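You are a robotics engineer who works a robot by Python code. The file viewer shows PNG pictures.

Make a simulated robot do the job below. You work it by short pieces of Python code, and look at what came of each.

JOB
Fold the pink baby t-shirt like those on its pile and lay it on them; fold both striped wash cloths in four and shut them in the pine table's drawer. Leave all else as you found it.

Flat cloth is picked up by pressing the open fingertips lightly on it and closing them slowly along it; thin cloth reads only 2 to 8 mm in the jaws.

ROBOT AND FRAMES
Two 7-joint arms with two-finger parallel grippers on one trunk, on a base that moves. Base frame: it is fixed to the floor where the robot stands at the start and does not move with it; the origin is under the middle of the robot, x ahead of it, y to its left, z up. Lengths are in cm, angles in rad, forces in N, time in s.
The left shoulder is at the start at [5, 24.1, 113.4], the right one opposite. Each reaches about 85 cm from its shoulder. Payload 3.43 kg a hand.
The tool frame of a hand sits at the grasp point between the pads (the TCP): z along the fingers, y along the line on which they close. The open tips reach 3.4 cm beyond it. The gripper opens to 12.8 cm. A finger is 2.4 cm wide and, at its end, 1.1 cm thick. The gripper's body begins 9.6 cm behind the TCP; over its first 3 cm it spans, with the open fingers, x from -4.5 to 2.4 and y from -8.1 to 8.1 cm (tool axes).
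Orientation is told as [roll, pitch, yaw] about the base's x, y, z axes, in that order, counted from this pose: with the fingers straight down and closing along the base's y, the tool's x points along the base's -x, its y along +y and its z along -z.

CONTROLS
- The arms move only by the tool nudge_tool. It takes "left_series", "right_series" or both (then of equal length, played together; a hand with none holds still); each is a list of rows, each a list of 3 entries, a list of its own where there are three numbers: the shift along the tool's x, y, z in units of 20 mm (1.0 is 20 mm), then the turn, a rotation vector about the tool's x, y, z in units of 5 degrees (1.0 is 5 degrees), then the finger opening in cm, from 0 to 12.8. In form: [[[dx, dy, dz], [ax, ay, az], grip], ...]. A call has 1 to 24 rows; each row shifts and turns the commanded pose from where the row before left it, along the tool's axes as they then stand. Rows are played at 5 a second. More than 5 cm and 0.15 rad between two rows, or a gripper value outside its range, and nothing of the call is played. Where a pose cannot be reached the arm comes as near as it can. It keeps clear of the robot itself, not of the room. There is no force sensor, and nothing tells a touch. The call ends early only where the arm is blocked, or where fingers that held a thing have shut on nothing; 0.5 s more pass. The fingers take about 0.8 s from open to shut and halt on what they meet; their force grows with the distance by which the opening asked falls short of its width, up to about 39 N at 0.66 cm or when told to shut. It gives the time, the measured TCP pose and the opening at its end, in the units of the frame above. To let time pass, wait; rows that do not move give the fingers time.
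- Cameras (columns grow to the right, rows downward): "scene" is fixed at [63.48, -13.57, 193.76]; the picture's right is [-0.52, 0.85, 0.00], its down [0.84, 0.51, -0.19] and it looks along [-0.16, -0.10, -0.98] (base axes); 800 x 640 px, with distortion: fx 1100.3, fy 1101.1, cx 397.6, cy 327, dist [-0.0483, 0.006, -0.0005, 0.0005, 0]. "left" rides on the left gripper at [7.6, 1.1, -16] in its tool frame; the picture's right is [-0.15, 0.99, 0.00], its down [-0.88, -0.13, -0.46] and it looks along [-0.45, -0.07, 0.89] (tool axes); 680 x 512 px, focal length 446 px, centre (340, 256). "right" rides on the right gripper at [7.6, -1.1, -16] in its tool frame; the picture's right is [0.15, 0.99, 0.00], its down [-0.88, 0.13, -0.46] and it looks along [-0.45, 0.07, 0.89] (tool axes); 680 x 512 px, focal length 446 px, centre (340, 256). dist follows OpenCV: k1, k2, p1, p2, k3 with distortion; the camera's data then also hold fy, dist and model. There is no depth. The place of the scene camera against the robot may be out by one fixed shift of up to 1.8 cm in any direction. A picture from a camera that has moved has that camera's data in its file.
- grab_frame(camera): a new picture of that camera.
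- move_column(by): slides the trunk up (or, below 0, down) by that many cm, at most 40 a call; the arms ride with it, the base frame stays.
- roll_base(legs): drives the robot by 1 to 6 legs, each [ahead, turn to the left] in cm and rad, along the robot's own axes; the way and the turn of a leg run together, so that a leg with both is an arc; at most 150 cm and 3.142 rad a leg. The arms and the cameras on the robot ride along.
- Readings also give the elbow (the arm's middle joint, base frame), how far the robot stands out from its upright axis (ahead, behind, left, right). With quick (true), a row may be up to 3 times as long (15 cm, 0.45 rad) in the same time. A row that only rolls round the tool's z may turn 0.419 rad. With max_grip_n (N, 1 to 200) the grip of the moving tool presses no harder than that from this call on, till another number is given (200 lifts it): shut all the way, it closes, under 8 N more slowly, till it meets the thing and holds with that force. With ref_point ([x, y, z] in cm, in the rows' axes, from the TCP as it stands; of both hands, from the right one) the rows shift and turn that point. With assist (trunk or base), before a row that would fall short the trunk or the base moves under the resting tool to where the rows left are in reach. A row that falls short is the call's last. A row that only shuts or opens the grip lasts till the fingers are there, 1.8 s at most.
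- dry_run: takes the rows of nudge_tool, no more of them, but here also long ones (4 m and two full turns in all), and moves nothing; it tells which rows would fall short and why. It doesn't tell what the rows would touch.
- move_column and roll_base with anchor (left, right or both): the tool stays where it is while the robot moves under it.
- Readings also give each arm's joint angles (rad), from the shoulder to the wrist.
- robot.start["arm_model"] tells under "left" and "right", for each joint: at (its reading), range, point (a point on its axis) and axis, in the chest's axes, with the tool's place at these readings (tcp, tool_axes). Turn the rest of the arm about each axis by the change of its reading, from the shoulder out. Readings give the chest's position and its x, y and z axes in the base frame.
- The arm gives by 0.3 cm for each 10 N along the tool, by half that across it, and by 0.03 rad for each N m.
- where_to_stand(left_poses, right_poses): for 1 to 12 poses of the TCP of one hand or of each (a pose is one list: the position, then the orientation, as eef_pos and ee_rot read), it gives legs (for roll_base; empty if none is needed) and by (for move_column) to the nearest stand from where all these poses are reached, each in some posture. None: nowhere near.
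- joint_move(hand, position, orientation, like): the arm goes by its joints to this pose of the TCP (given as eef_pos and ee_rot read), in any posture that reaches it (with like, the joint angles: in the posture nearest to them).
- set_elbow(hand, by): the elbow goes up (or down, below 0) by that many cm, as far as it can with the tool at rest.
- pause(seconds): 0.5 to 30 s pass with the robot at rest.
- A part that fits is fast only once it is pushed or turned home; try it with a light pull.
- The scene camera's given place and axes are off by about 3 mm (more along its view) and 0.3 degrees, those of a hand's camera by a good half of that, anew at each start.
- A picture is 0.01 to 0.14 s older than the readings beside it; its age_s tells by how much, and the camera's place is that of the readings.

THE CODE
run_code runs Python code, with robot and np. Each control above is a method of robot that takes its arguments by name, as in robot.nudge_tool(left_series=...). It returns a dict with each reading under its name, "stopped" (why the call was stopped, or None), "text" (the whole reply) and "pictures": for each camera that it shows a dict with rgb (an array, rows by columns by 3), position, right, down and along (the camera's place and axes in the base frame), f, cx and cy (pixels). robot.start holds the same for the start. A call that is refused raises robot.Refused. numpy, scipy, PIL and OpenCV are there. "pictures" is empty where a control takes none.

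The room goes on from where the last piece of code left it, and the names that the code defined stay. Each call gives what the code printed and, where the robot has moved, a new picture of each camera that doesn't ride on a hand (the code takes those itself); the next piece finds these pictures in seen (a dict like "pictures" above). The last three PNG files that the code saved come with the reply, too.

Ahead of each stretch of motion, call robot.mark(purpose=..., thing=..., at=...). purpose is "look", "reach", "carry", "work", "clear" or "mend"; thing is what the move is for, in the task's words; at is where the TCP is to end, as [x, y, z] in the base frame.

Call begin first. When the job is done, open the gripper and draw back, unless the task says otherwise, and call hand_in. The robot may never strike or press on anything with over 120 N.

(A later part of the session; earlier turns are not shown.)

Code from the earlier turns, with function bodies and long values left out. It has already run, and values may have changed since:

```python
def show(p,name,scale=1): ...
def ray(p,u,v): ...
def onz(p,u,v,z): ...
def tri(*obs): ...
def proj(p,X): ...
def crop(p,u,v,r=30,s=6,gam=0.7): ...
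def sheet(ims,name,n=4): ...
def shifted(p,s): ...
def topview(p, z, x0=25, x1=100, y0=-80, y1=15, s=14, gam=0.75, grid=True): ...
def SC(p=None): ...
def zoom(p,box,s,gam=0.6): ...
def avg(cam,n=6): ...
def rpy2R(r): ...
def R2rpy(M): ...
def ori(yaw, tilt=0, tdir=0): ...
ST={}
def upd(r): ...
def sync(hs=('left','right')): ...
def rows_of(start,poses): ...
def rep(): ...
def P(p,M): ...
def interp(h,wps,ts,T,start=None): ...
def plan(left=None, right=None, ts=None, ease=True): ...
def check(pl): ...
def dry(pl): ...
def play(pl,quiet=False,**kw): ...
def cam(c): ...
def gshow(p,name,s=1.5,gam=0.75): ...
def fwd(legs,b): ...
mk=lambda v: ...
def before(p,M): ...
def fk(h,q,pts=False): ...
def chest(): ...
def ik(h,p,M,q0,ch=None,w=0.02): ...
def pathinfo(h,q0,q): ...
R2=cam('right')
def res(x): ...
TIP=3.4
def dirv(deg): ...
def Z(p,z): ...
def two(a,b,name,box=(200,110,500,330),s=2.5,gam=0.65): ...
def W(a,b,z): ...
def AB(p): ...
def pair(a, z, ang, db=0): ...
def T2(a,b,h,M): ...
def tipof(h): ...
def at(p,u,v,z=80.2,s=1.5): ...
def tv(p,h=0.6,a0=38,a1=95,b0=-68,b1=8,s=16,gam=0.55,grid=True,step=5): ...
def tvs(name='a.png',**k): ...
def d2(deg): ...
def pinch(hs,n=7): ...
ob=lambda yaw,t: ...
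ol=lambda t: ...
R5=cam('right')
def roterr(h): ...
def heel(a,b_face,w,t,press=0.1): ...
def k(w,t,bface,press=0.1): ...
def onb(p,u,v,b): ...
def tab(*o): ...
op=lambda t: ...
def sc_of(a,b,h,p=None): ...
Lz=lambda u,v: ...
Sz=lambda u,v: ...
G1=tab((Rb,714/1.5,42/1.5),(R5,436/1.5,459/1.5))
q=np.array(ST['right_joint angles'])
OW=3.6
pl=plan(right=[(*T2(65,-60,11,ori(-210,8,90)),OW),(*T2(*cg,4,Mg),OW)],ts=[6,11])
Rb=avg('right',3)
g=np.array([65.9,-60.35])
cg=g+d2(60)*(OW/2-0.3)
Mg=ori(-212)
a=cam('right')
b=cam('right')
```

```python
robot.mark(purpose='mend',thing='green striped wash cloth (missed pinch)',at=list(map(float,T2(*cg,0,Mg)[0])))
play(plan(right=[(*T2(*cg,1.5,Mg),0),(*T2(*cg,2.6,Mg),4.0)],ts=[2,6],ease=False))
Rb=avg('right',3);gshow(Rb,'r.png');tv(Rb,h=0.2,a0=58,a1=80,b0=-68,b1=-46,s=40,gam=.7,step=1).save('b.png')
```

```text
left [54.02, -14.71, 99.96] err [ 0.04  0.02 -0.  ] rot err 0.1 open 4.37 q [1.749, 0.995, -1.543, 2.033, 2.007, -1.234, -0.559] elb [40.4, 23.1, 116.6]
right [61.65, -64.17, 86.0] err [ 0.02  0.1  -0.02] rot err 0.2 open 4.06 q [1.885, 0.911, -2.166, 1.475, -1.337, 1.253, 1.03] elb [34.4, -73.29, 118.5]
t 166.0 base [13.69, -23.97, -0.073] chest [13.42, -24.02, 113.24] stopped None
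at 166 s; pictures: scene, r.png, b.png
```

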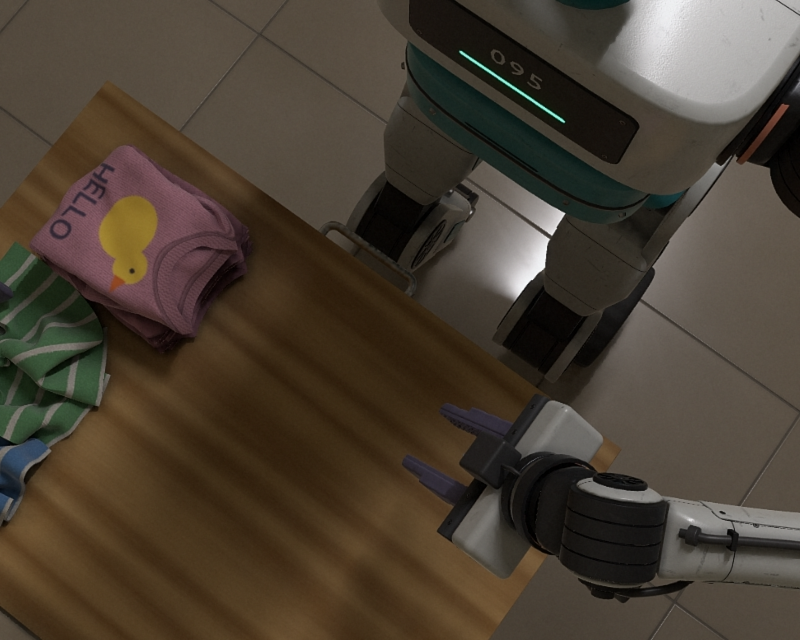

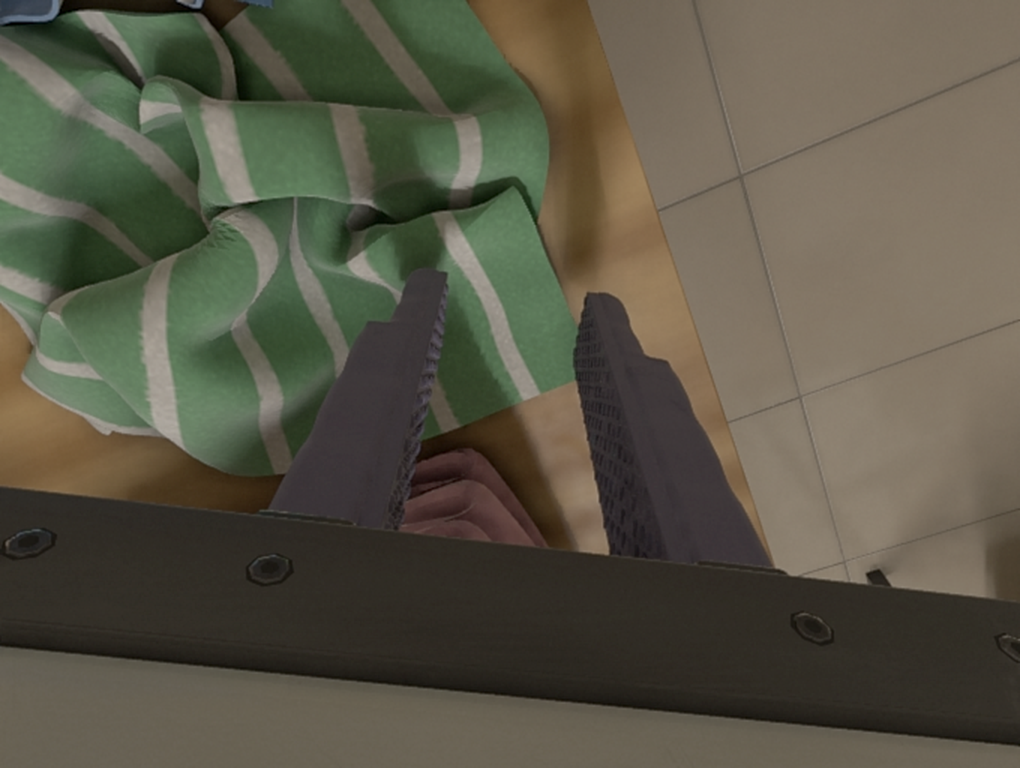

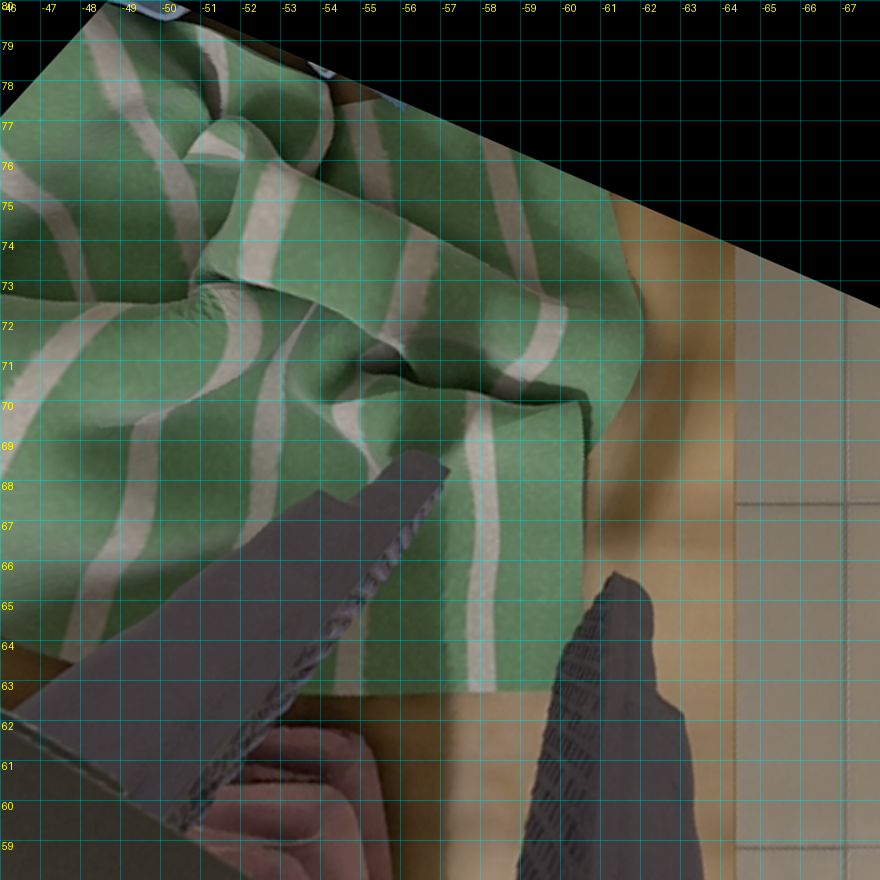

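```python
g=np.array([62.7,-60.6]);OW=3.4;cg=g+d2(45)*(1.2+OW/2);Mg=ori(-225)
play(plan(right=[(*T2(*cg,1.2,Mg),OW),(*T2(*cg,-0.15,Mg),OW)],ts=[4,7]));print(tipof('right'))
a=cam('right');pinch(['right'],6);print(ST['right_opening']);b=cam('right');two(a,b,'h.png',box=(130,40,560,380),s=1.8)
```

```text
left [53.97, -14.68, 99.99] err [-0.01  0.05  0.03] rot err 0.1 open 4.37 q [1.749, 0.995, -1.543, 2.033, 2.007, -1.234, -0.559] elb [40.4, 23.1, 116.6]
right [59.84, -63.48, 83.54] err [0.06 0.14 0.27] rot err 0.5 open 3.43 q [1.864, 0.942, -2.194, 1.562, -1.389, 1.192, 1.321] elb [33.7, -74.0, 117.8]
t 167.7 base [13.69, -23.97, -0.073] chest [13.36, -23.98, 113.25] stopped None
[ 64.82 -58.42   0.12]
0.2
at 171 s; pictures: scene, h.png
```

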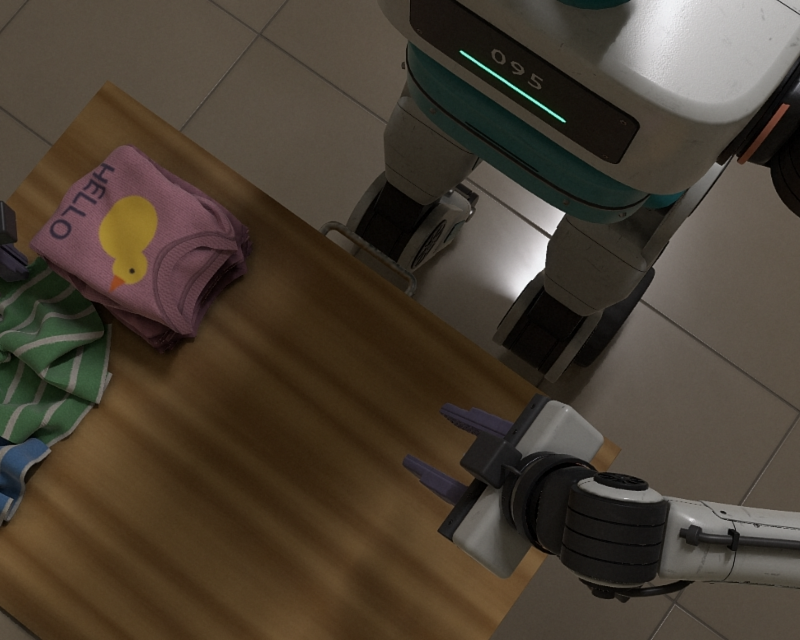

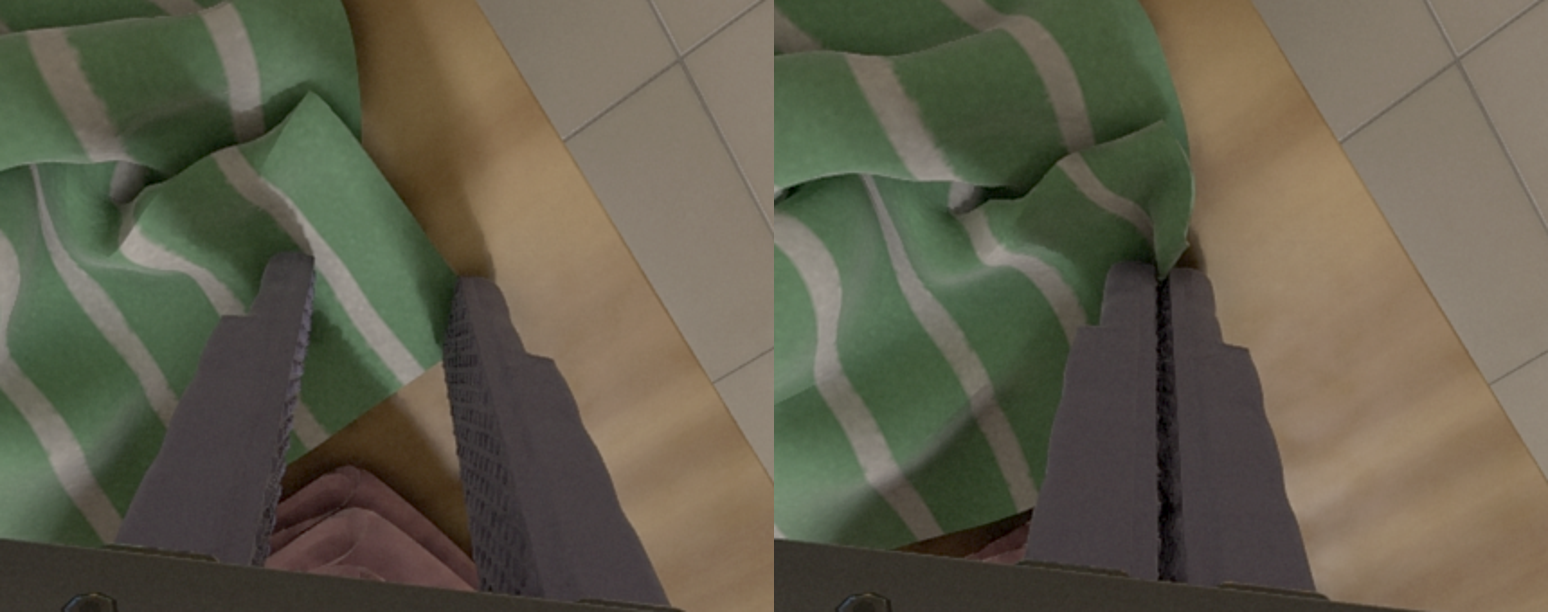

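```python
pl=plan(right=[(*T2(68,-55,12,ori(-220,5,0)),0),(*T2(71,-50,27,ori(-205,15,0)),0),(*T2(70,-41,38,ori(-185,24,0)),0),(*T2(63,-29,40,ori(-160,22,20)),0)],
        left=[(*T2(56,-11,18,ori(-90,36,-90)),4.4),(*T2(58,-9,19,ori(-90,45,-90)),4.4),(*T2(60,-8,19,ori(-90,55,-90)),4.4),(*T2(61,-8,19,ori(-90,62,-90)),4.4)],ts=[6,12,18,24])
robot.mark(purpose='carry',thing='green striped wash cloth',at=list(map(float,pl['right'][-1][0])))
dry(pl)
```

```text
left 24 max step 0.7 cm 0.035 rad
right 24 max step 3.3 cm 0.076 rad
every row is in reach
at 171 s; pictures: scene
```

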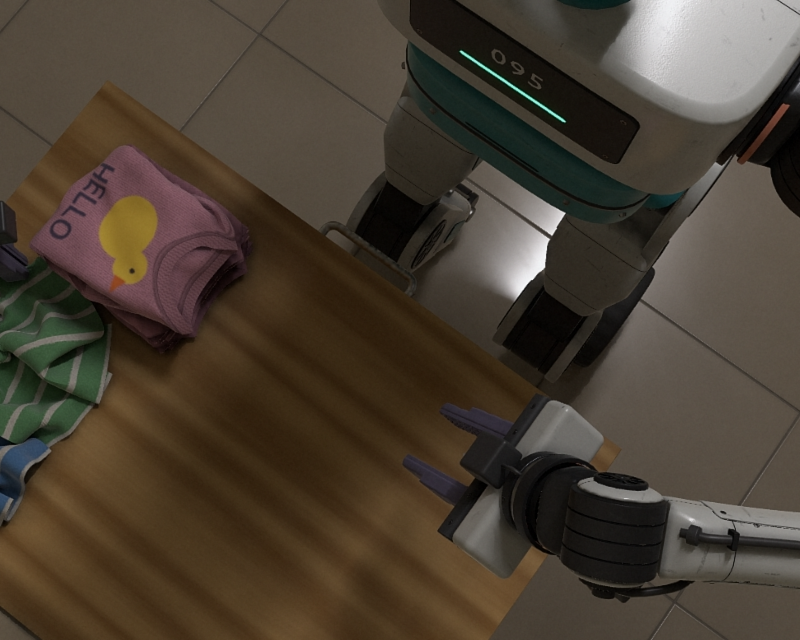

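```python
play(pl)
Rb=avg('right',2);Lb=avg('left',3);S1=SC(avg('scene',3));gshow(Rb,'r.png');gshow(Lb,'l.png')
```

```text
left [60.45, -9.87, 100.63] err [0.06 0.07 0.01] rot err 0.3 open 4.37 q [1.419, 1.168, -1.421, 1.698, 2.52, -1.122, -1.29] elb [36.2, 26.2, 111.4]
right [59.1, -34.28, 123.2] err [-0.11  0.08  0.03] rot err 0.2 open 0.16 q [2.402, 0.41, -1.663, 1.461, -1.091, 1.6, 0.745] elb [35.5, -60.5, 134.7]
t 175.7 base [13.69, -23.96, -0.073] chest [13.42, -24.01, 113.22] stopped None
at 176 s; pictures: scene, r.png, l.png
```

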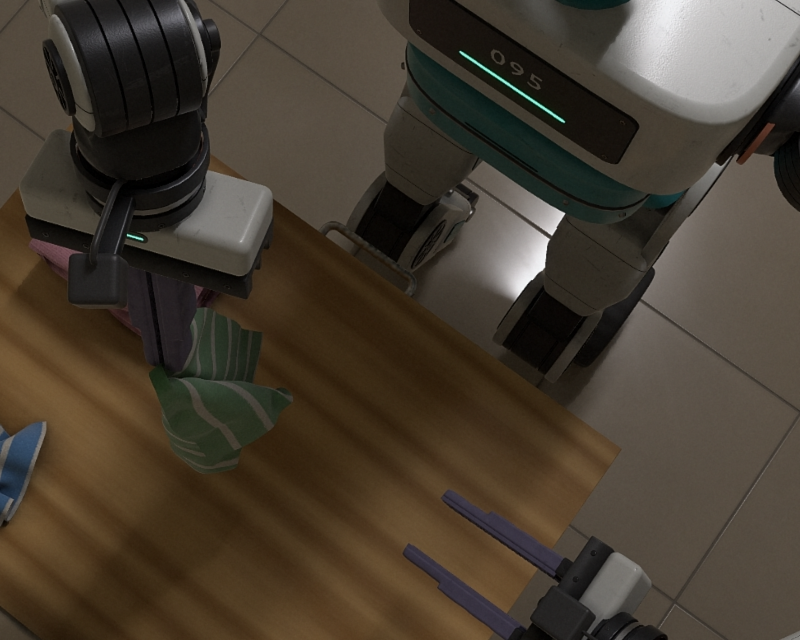

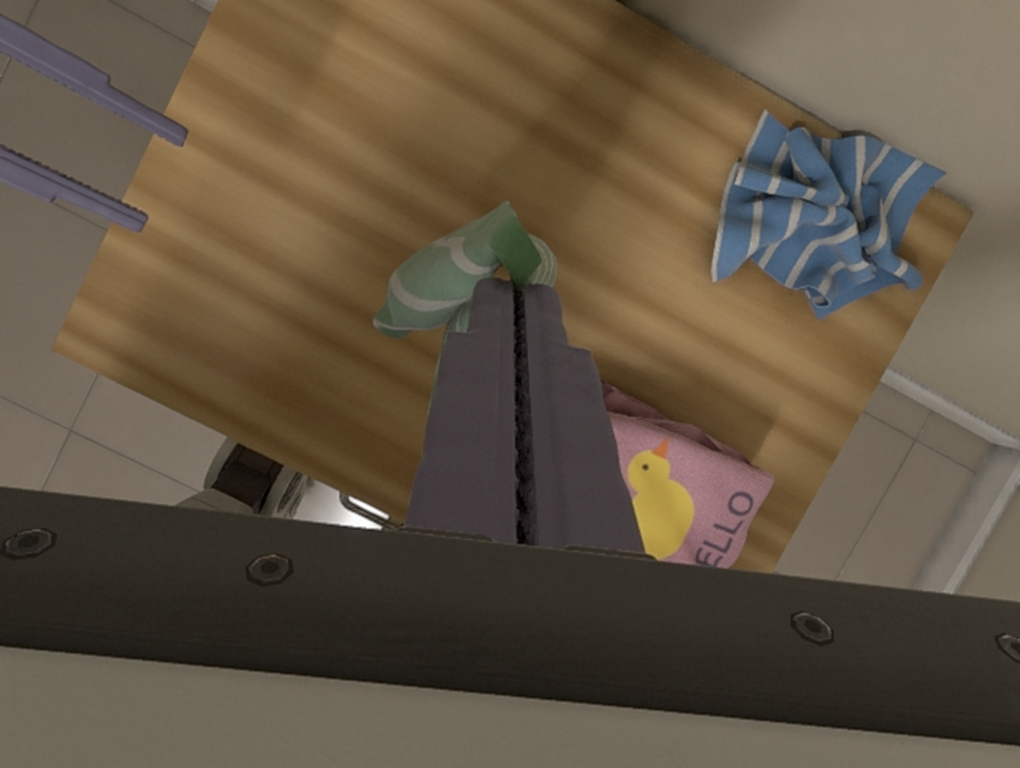

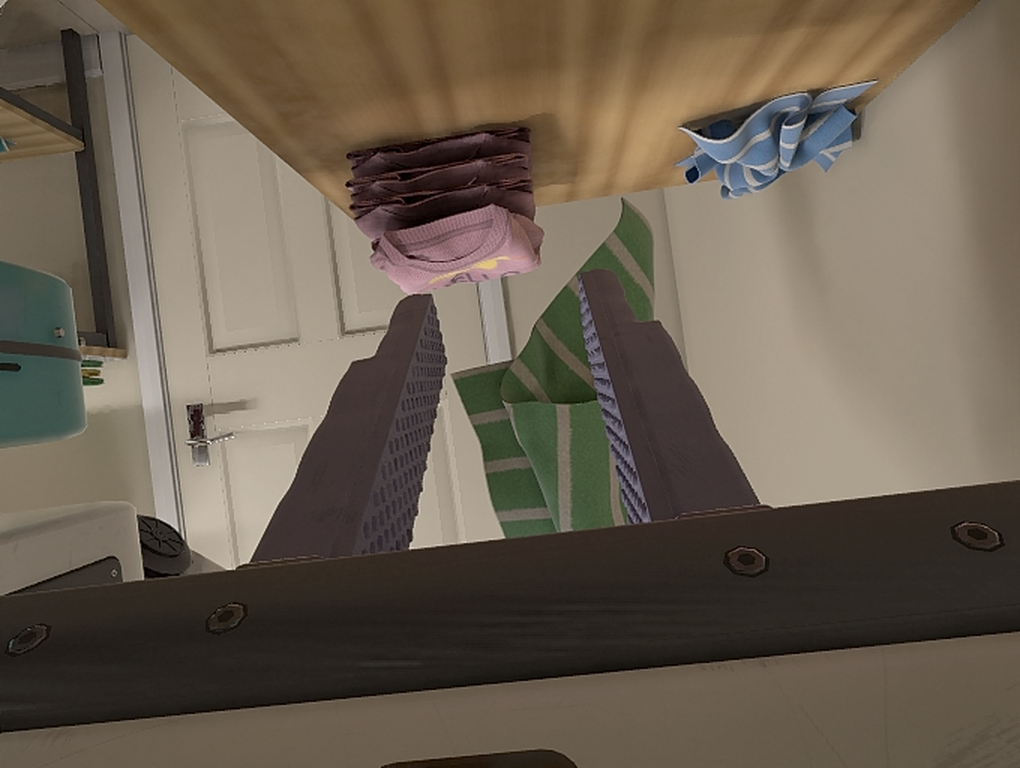

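```python
zoom(S1,(130,285,320,490),5,0.5).save('a.png');zoom(Lb,(280,110,470,370),4,0.6).save('l.png');zoom(Rb,(230,115,400,250),6,0.6).save('r.png')
print(tab((S1,262,333),(Lb,451/1.5,373/1.5)),tab((S1,293,398),(Lb,505/1.5,403/1.5)),tab((S1,293,398),(Lb,505/1.5,403/1.5),(Rb,373/1.5,321/1.5)))
print(tab((S1,236,468),(Lb,622/1.5,198/1.5)))
```

```text
([56.1, -29.0, 19.3], [0.24, 0.24]) ([59.4, -23.1, 21.6], [0.05, 0.05]) ([59.5, -22.9, 21.7], [0.21, 0.06, 0.24])
([67.2, -25.0, 11.1], [0.13, 0.13])
at 176 s; pictures: a.png, l.png, r.png
```

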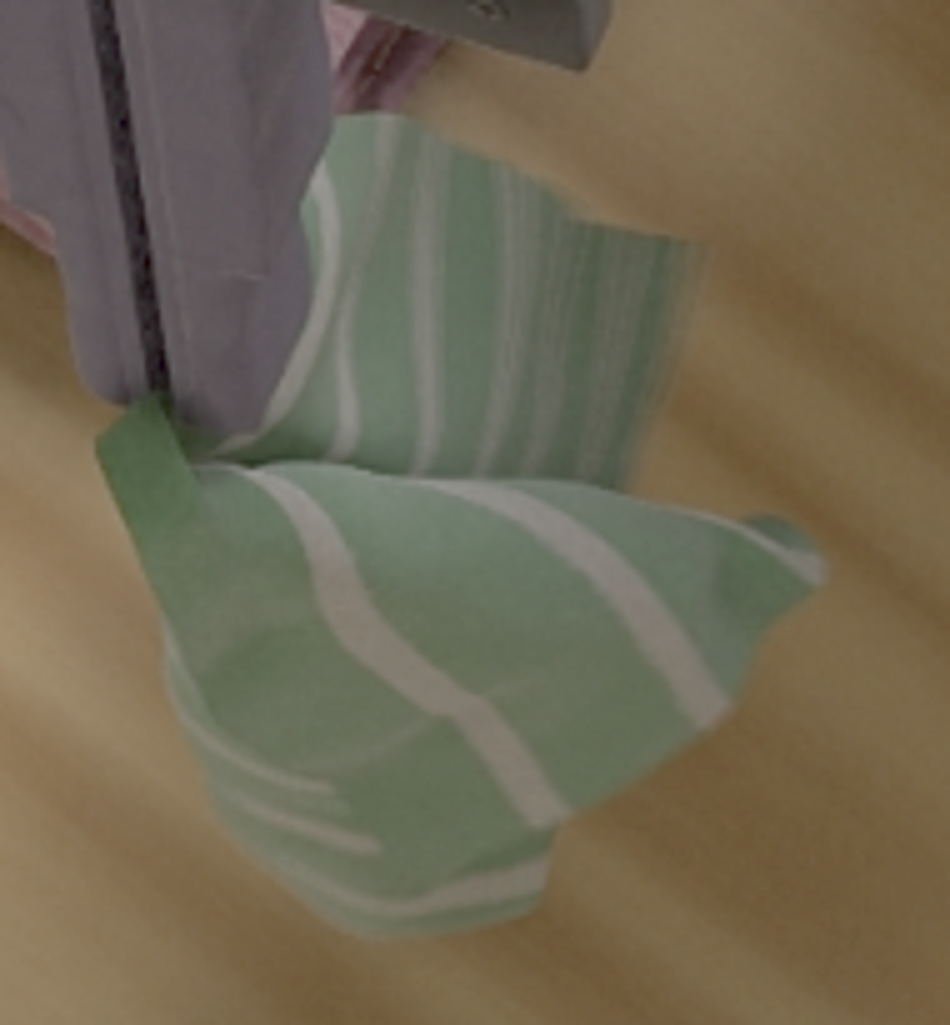

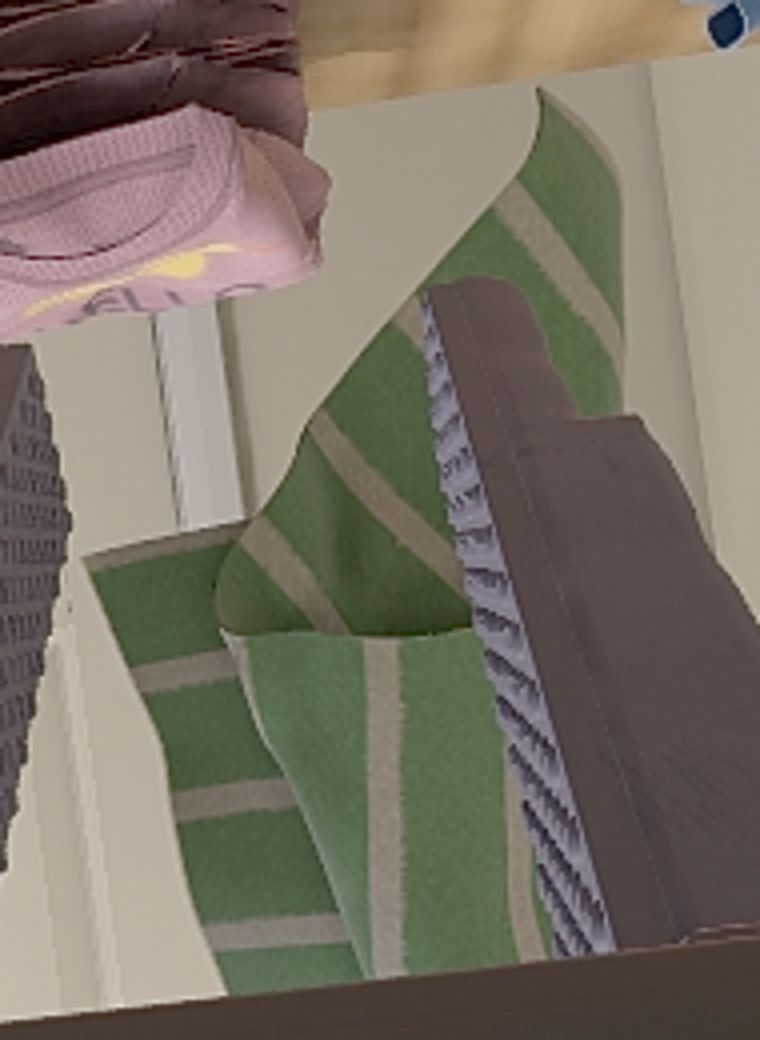

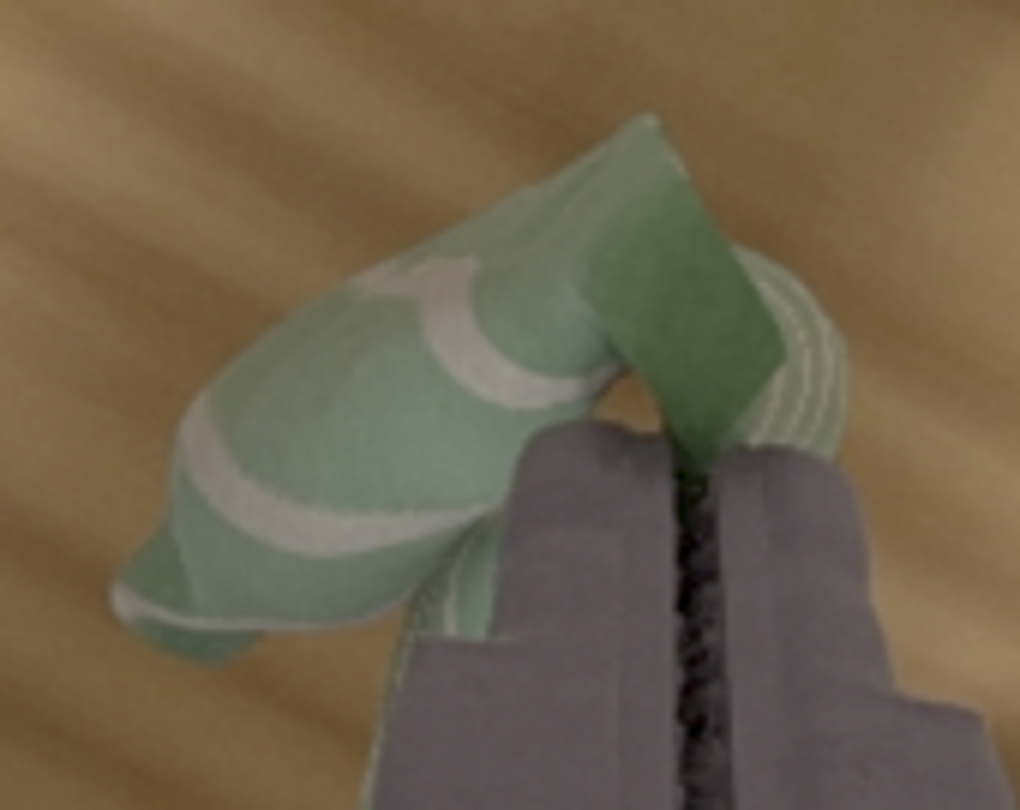

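```python
Ma=ori(-60,58,-60)
pl=plan(right=[(*T2(65,-29,36.5,ori(-248,18,35)),0)],left=[(*T2(56.5,-14,19.5,Ma),4.4)],ts=[15])
robot.mark(purpose='reach',thing='green striped wash cloth (second corner)',at=list(map(float,T2(62.5,-25,17,Ma)[0])))
dry(pl);play(pl);robot.pause(seconds=0.7)
Rb=avg('right',2);Lb=avg('left',3);S1=SC(avg('scene',3));gshow(Lb,'l.png');zoom(S1,(130,285,380,535),4,0.5).save('a.png')
```

```text
left 15 max step 0.7 cm 0.042 rad
right 15 max step 0.3 cm 0.124 rad
every row is in reach
left [53.98, -15.97, 101.34] err [ 0.04 -0.03  0.02] rot err 0.3 open 4.37 q [1.656, 1.347, -1.63, 2.419, 1.574, -0.56, 0.028] elb [31.3, 28.7, 113.7]
right [61.43, -34.72, 119.8] err [-0.09 -0.    0.05] rot err 0.3 open 0.16 q [2.435, 0.391, -1.887, 1.396, -0.911, 1.464, 2.136] elb [35.3, -60.0, 135.0]
t 179.4 base [13.69, -23.97, -0.073] chest [13.42, -24.02, 113.09] stopped None
at 180 s; pictures: scene, l.png, a.png
```

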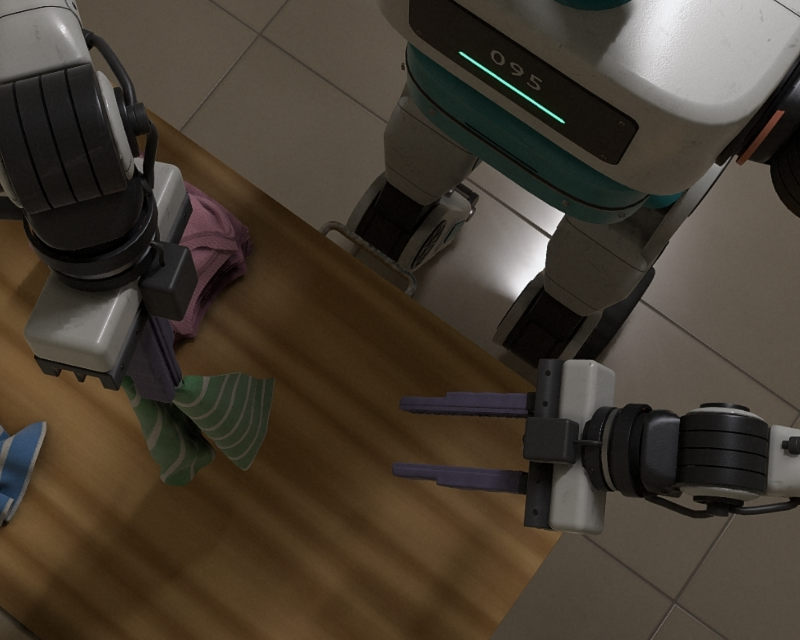

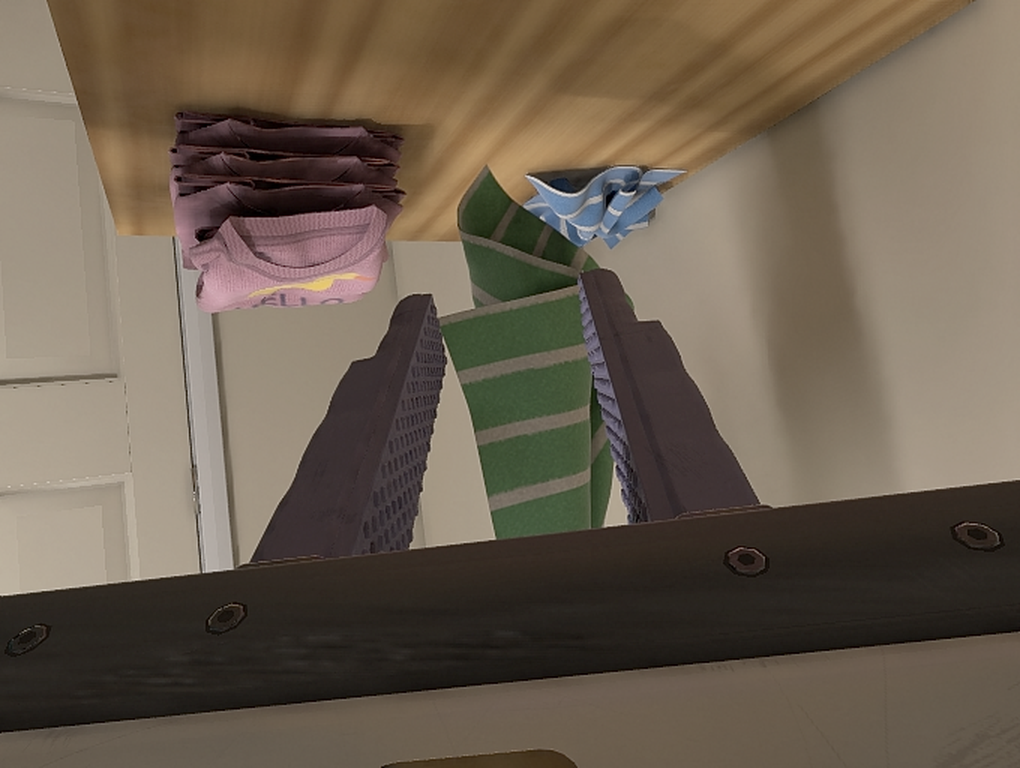

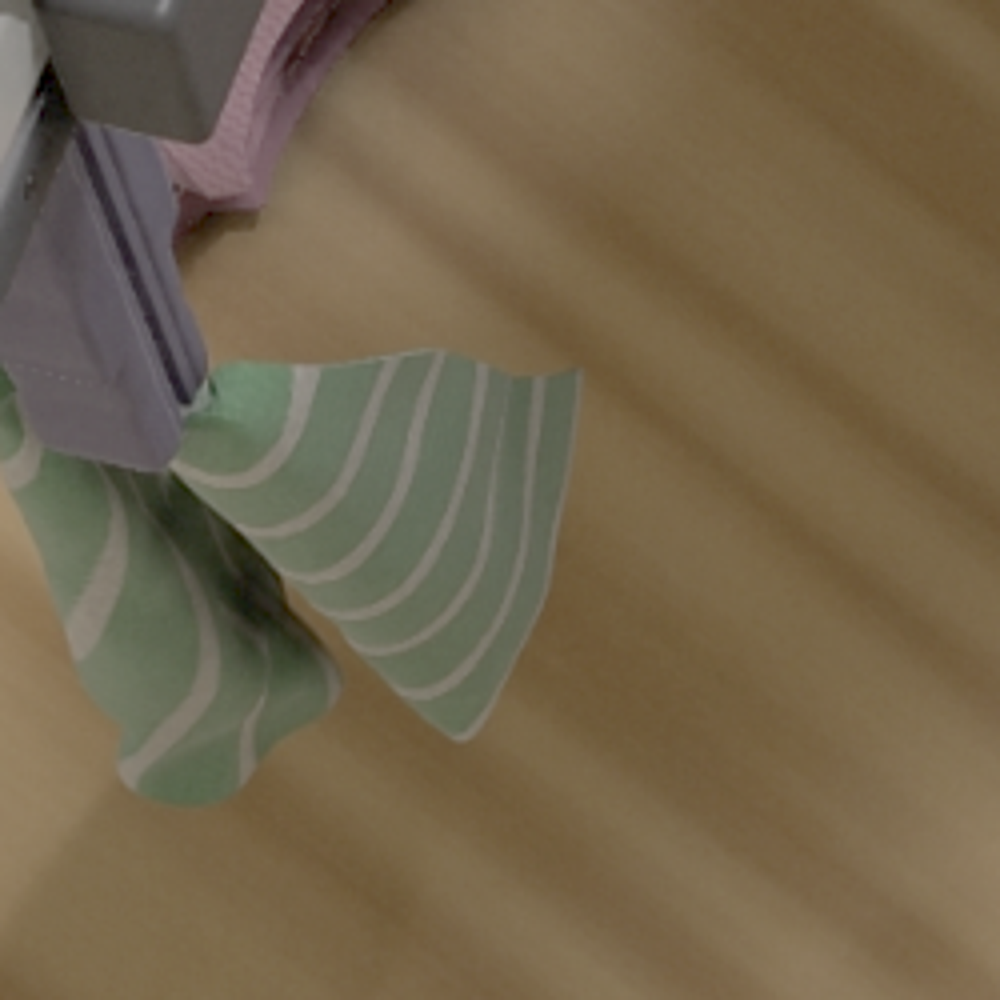

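```python
C0,e=tab((S1,275.3,377.5),(Lb,440/1.5,319/1.5));print(C0,e)
C1,e=tab((S1,246,470),(Lb,590/1.5,280/1.5));print(C1,e)
def rot2(v,deg): c,s=np.cos(np.radians(deg)),np.sin(np.radians(deg));return np.array([c*v[0]-s*v[1],s*v[0]+c*v[1]])
Cn=np.array([68,-29])+rot2(np.array(C0[:2])-[65,-29],-42);print(Cn)
Ma=ori(-35,55,-35)
pre=Cn-d2(-35)*4
pl=plan(right=[(*T2(68,-29,36.5,ori(-290,18,-7)),0)],left=[(*T2(*pre,C0[2]+3.5,Ma),5)],ts=[10]);dry(pl)
print(ik('left',*T2(*pre,C0[2]+3.5,Ma),np.array(ST['left_joint angles']))[0].round(2),ik('right',*T2(68,-29,36.5,ori(-290,18,-7)),np.array(ST['right_joint angles']))[0].round(2))
```

```text
[58.7, -26.1, 16.9] [0.11, 0.11]
[66.4, -23.6, 15.6] [0.19, 0.19]
[ 65.25866636 -22.62935719]
left 10 max step 1.0 cm 0.052 rad
right 10 max step 0.3 cm 0.087 rad
every row is in reach
[ 1.59  0.8  -1.46  2.42  0.81 -1.16  1.16] [ 2.49  0.16 -2.06  1.21 -0.9   1.51  2.79]
at 183 s; pictures: scene
```

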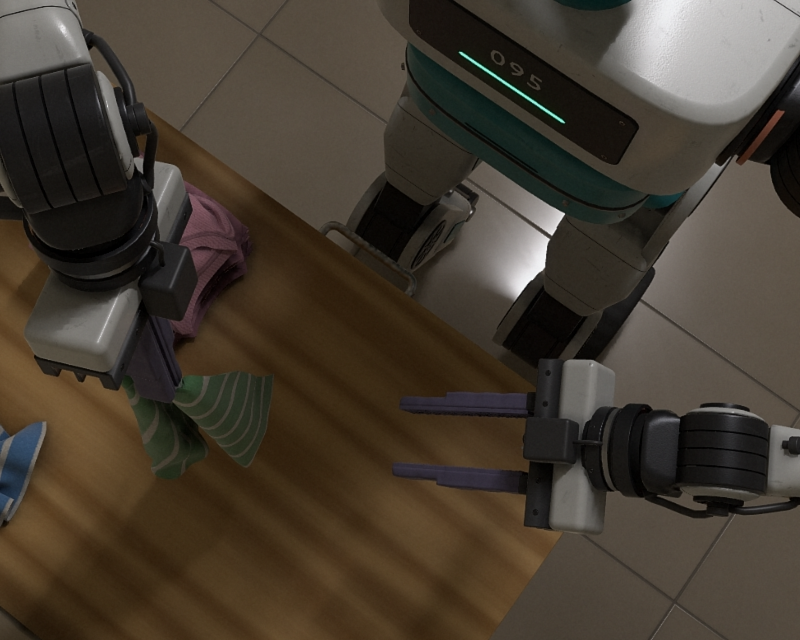

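```python
play(pl);robot.pause(seconds=1.5)
Lb=cam('left');S1=SC();gshow(Lb,'l.png');zoom(S1,(130,330,380,580),4,0.5).save('a.png')
```

```text
left [57.97, -23.52, 102.38] err [-0.01  0.01  0.01] rot err 0.2 open 4.95 q [1.639, 0.81, -1.525, 2.417, 0.805, -1.122, 1.19] elb [44.6, 18.9, 114.8]
right [64.31, -34.14, 119.78] err [-0.08  0.08  0.03] rot err 0.2 open 0.16 q [2.503, 0.154, -2.073, 1.216, -0.888, 1.504, 2.787] elb [35.5, -52.9, 137.4]
t 186.8 base [13.69, -23.97, -0.073] chest [13.43, -24.01, 113.15] stopped None
at 188 s; pictures: scene, l.png, a.png
```

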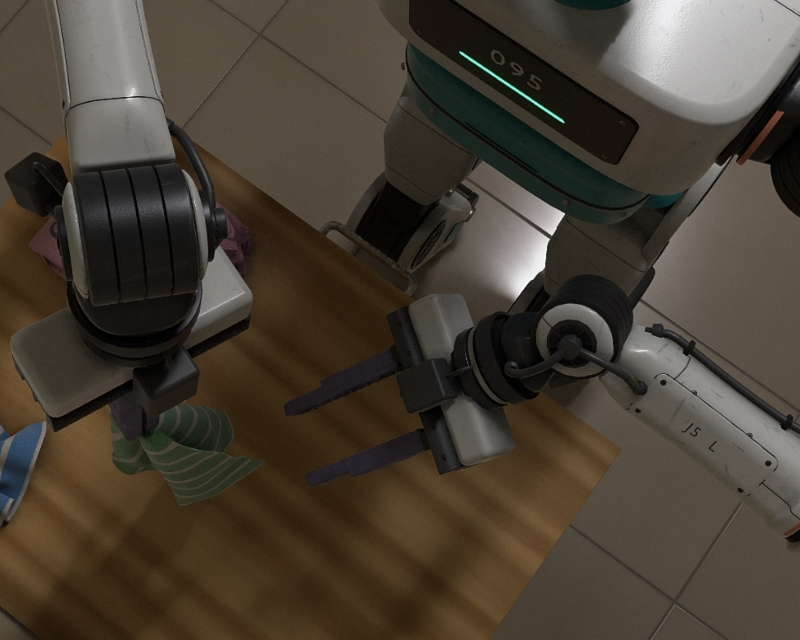

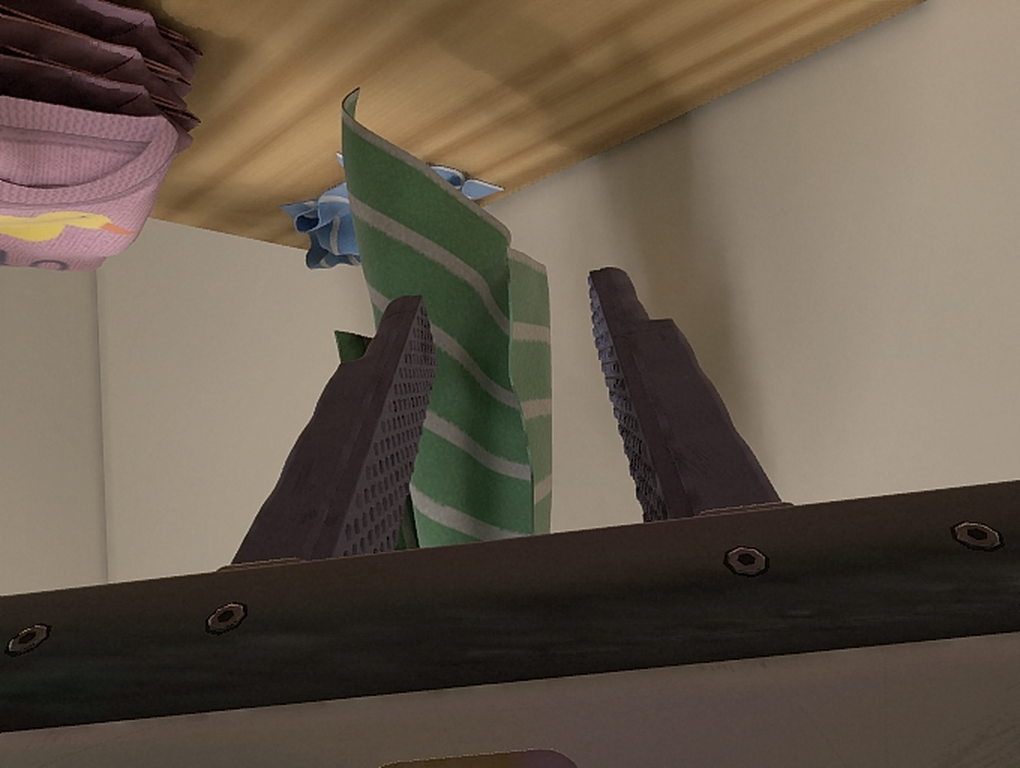

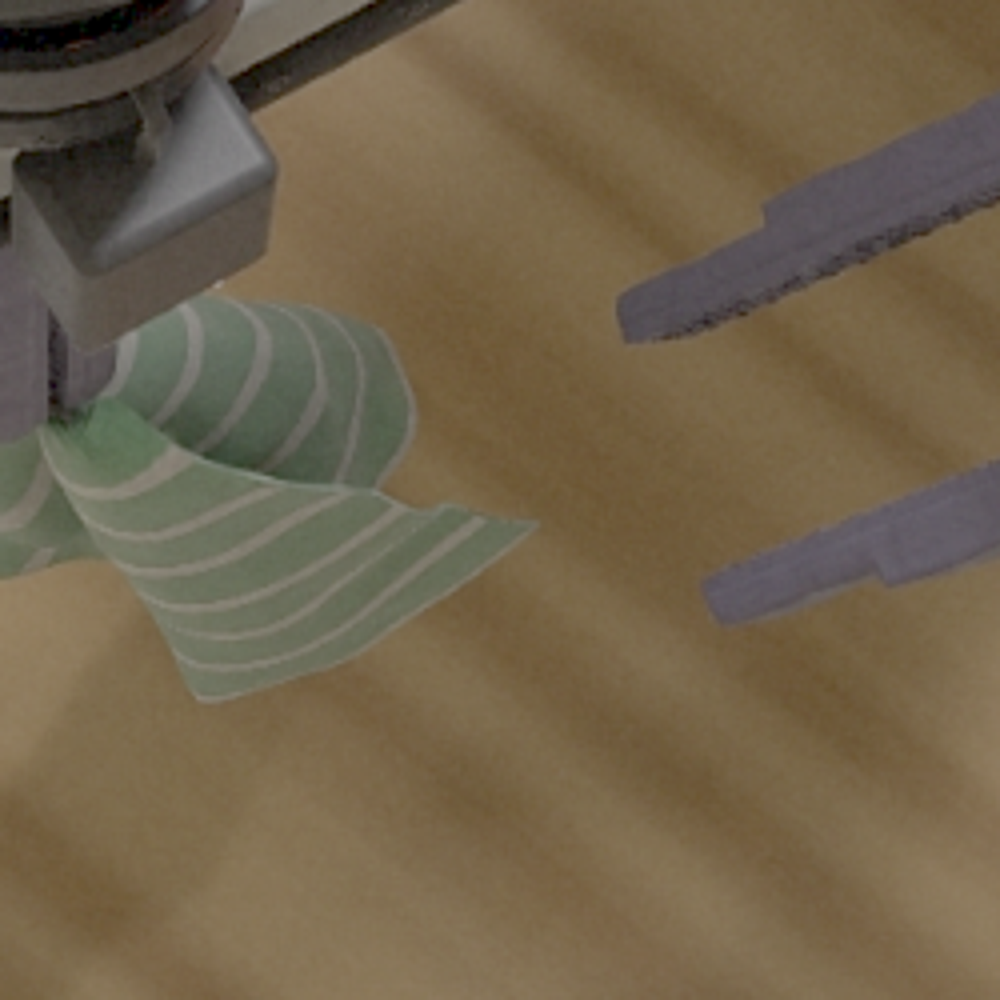

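```python
C0,e=tab((S1,264.7,460.5),(Lb,511/1.5,250/1.5));print(C0,e)
Lb=cam('left');S1=SC();zoom(S1,(130,330,380,580),4,0.5).save('a.png')
tg=np.array(C0[:2])+d2(-32)*2.9
pl=plan(left=[(*T2(*(tg-d2(-35)*3.4),C0[2]+2.6,Ma),3.8),(*T2(*tg,C0[2]+1.4,Ma),3.8)],ts=[3,7]);play(pl)
a=cam('left');S2=SC();gshow(a,'l.png');zoom(S2,(130,330,380,580),4,0.5).save('b.png')
```

```text
[64.9, -22.4, 17.0] [0.13, 0.13]
left [63.08, -27.5, 100.33] err [ 0.03  0.05 -0.04] rot err 0.2 open 3.82 q [1.593, 0.658, -1.569, 2.187, 0.747, -1.044, 1.15] elb [47.3, 15.0, 113.7]
right [64.31, -34.14, 119.78] err [-0.08  0.08  0.03] rot err 0.2 open 0.16 q [2.503, 0.154, -2.073, 1.218, -0.89, 1.504, 2.786] elb [35.4, -52.9, 137.4]
t 190.3 base [13.69, -23.97, -0.073] chest [13.43, -24.02, 113.16] stopped None
at 190 s; pictures: scene, a.png, l.png, b.png
```

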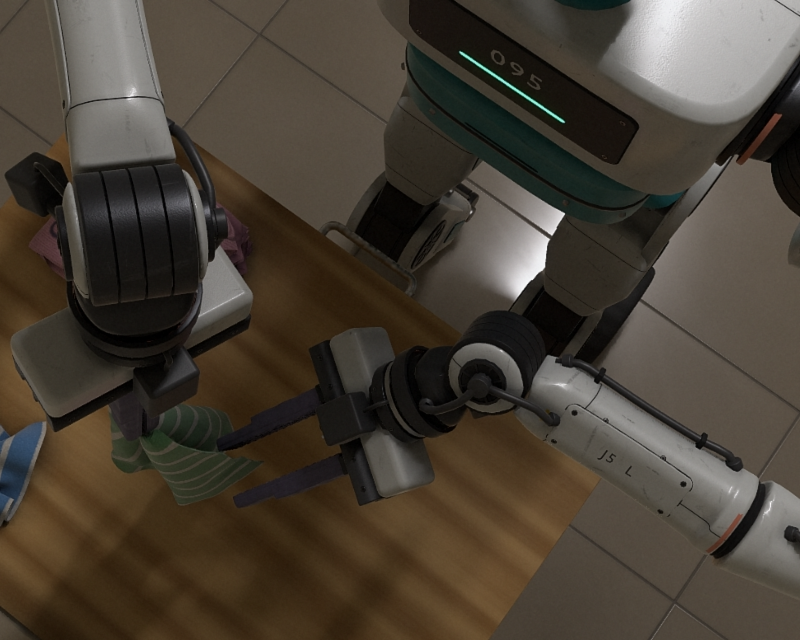

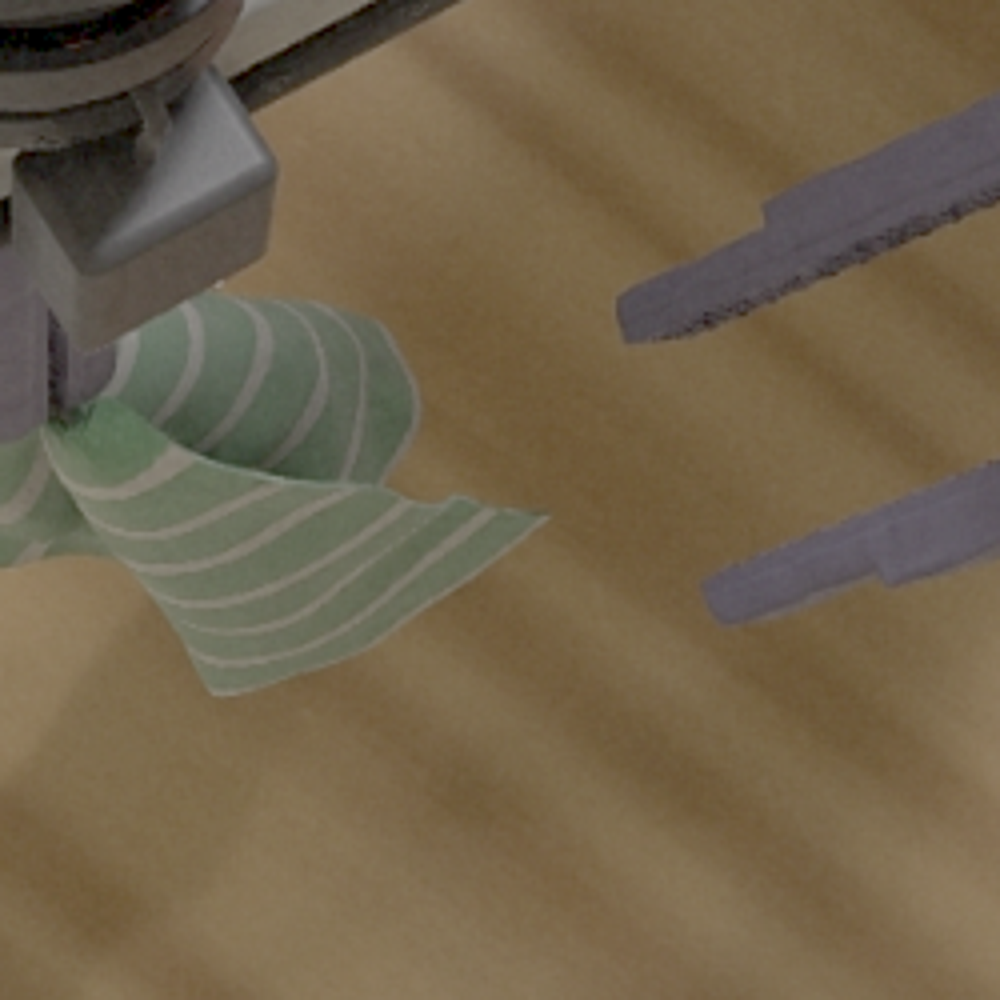

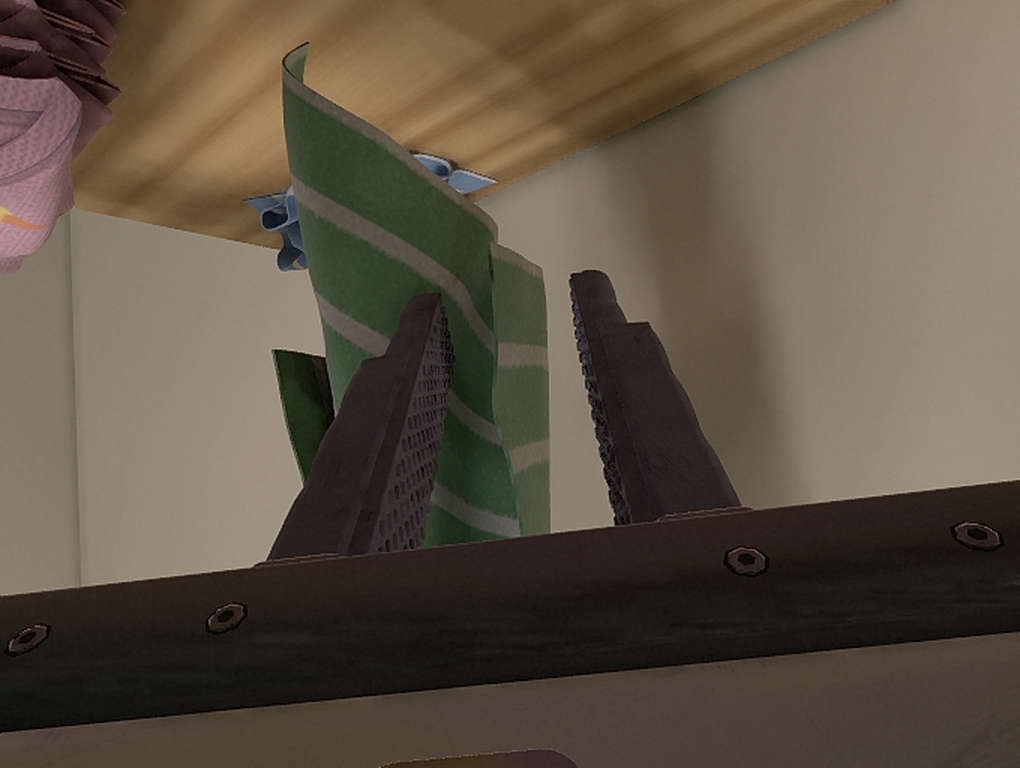

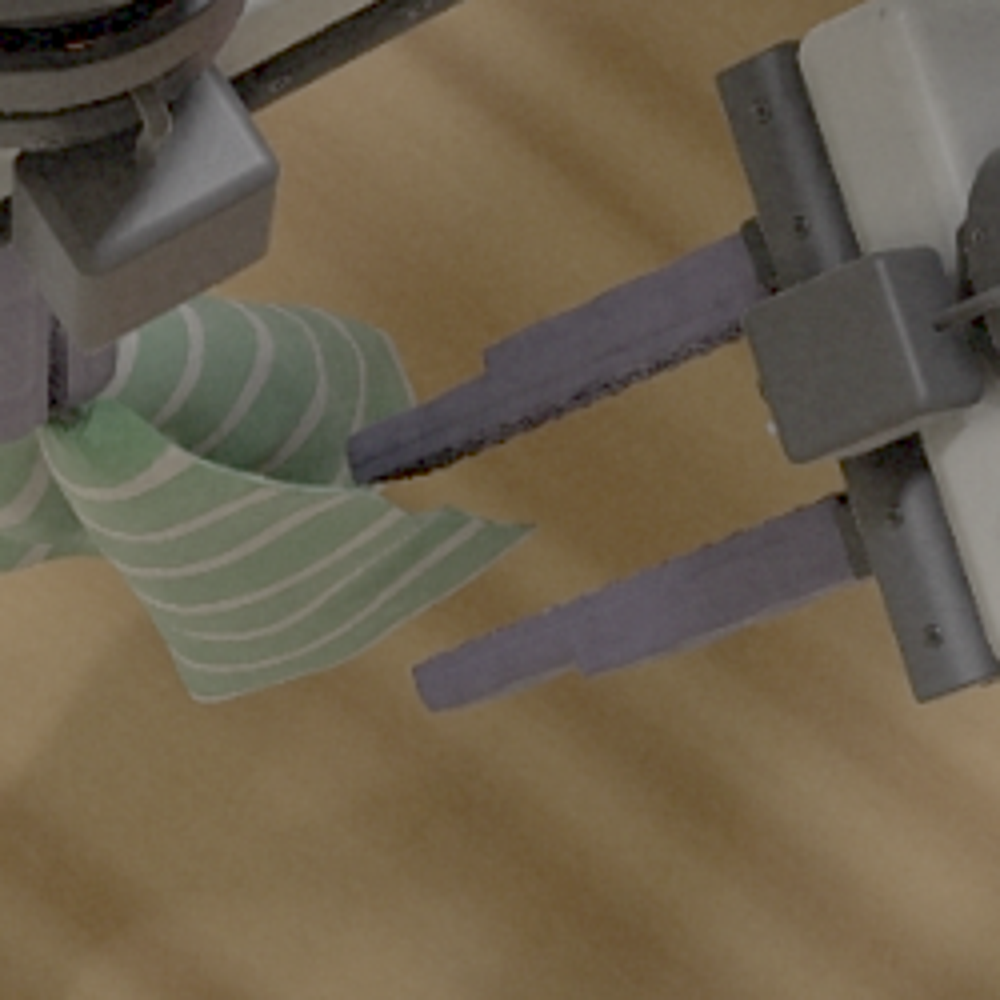

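```python
pinch(['left'],2);print(ST['left_opening'])
ML_=ori(-90,0);MR_=ori(-268,24,90)
pl=plan(left=[(*T2(66,-15,21,ori(-62,28,-62)),0),(*T2(63,-7.2,24.5,ML_),0)],right=[(*T2(66.5,-29,32,ori(-280,16,40)),0),(*T2(63,-26.8,24.5,MR_),0)],ts=[8,16])
robot.mark(purpose='work',thing='green striped wash cloth (spread it)',at=list(map(float,pl['left'][-1][0])))
tipd=lambda pl:[round(float(np.linalg.norm((l[0]+TIP*l[1][:,2])-(r[0]+TIP*r[1][:,2]))),1) for l,r in zip(pl['left'],pl['right'])]
print(tipd(pl));dry(pl)
q=np.array(ST['right_joint angles'])
for w in [T2(63,-26.8,24.5,MR_),T2(49,-26.8,9,MR_),T2(57,-26.8,1,ori(-268,10,90))]:
    q,e=ik('right',*w,q);print(q.round(2),round(e,2))
```

```text
0.2
[18.6, 18.4, 18.2, 18.1, 17.9, 17.8, 17.8, 17.8, 17.9, 18.1, 18.2, 18.5, 18.7, 19.0, 19.3, 19.6]
left 16 max step 1.3 cm 0.103 rad
right 16 max step 1.1 cm 0.053 rad
every row is in reach
[ 2.2   0.52 -1.95  1.55 -0.77  1.22  2.41] 0.0
[ 2.15  0.65 -2.18  2.25 -1.23  0.71  2.88] 0.0
[ 1.97  0.33 -2.23  1.84 -1.23  0.83  2.8 ] 0.0
at 192 s; pictures: scene
```

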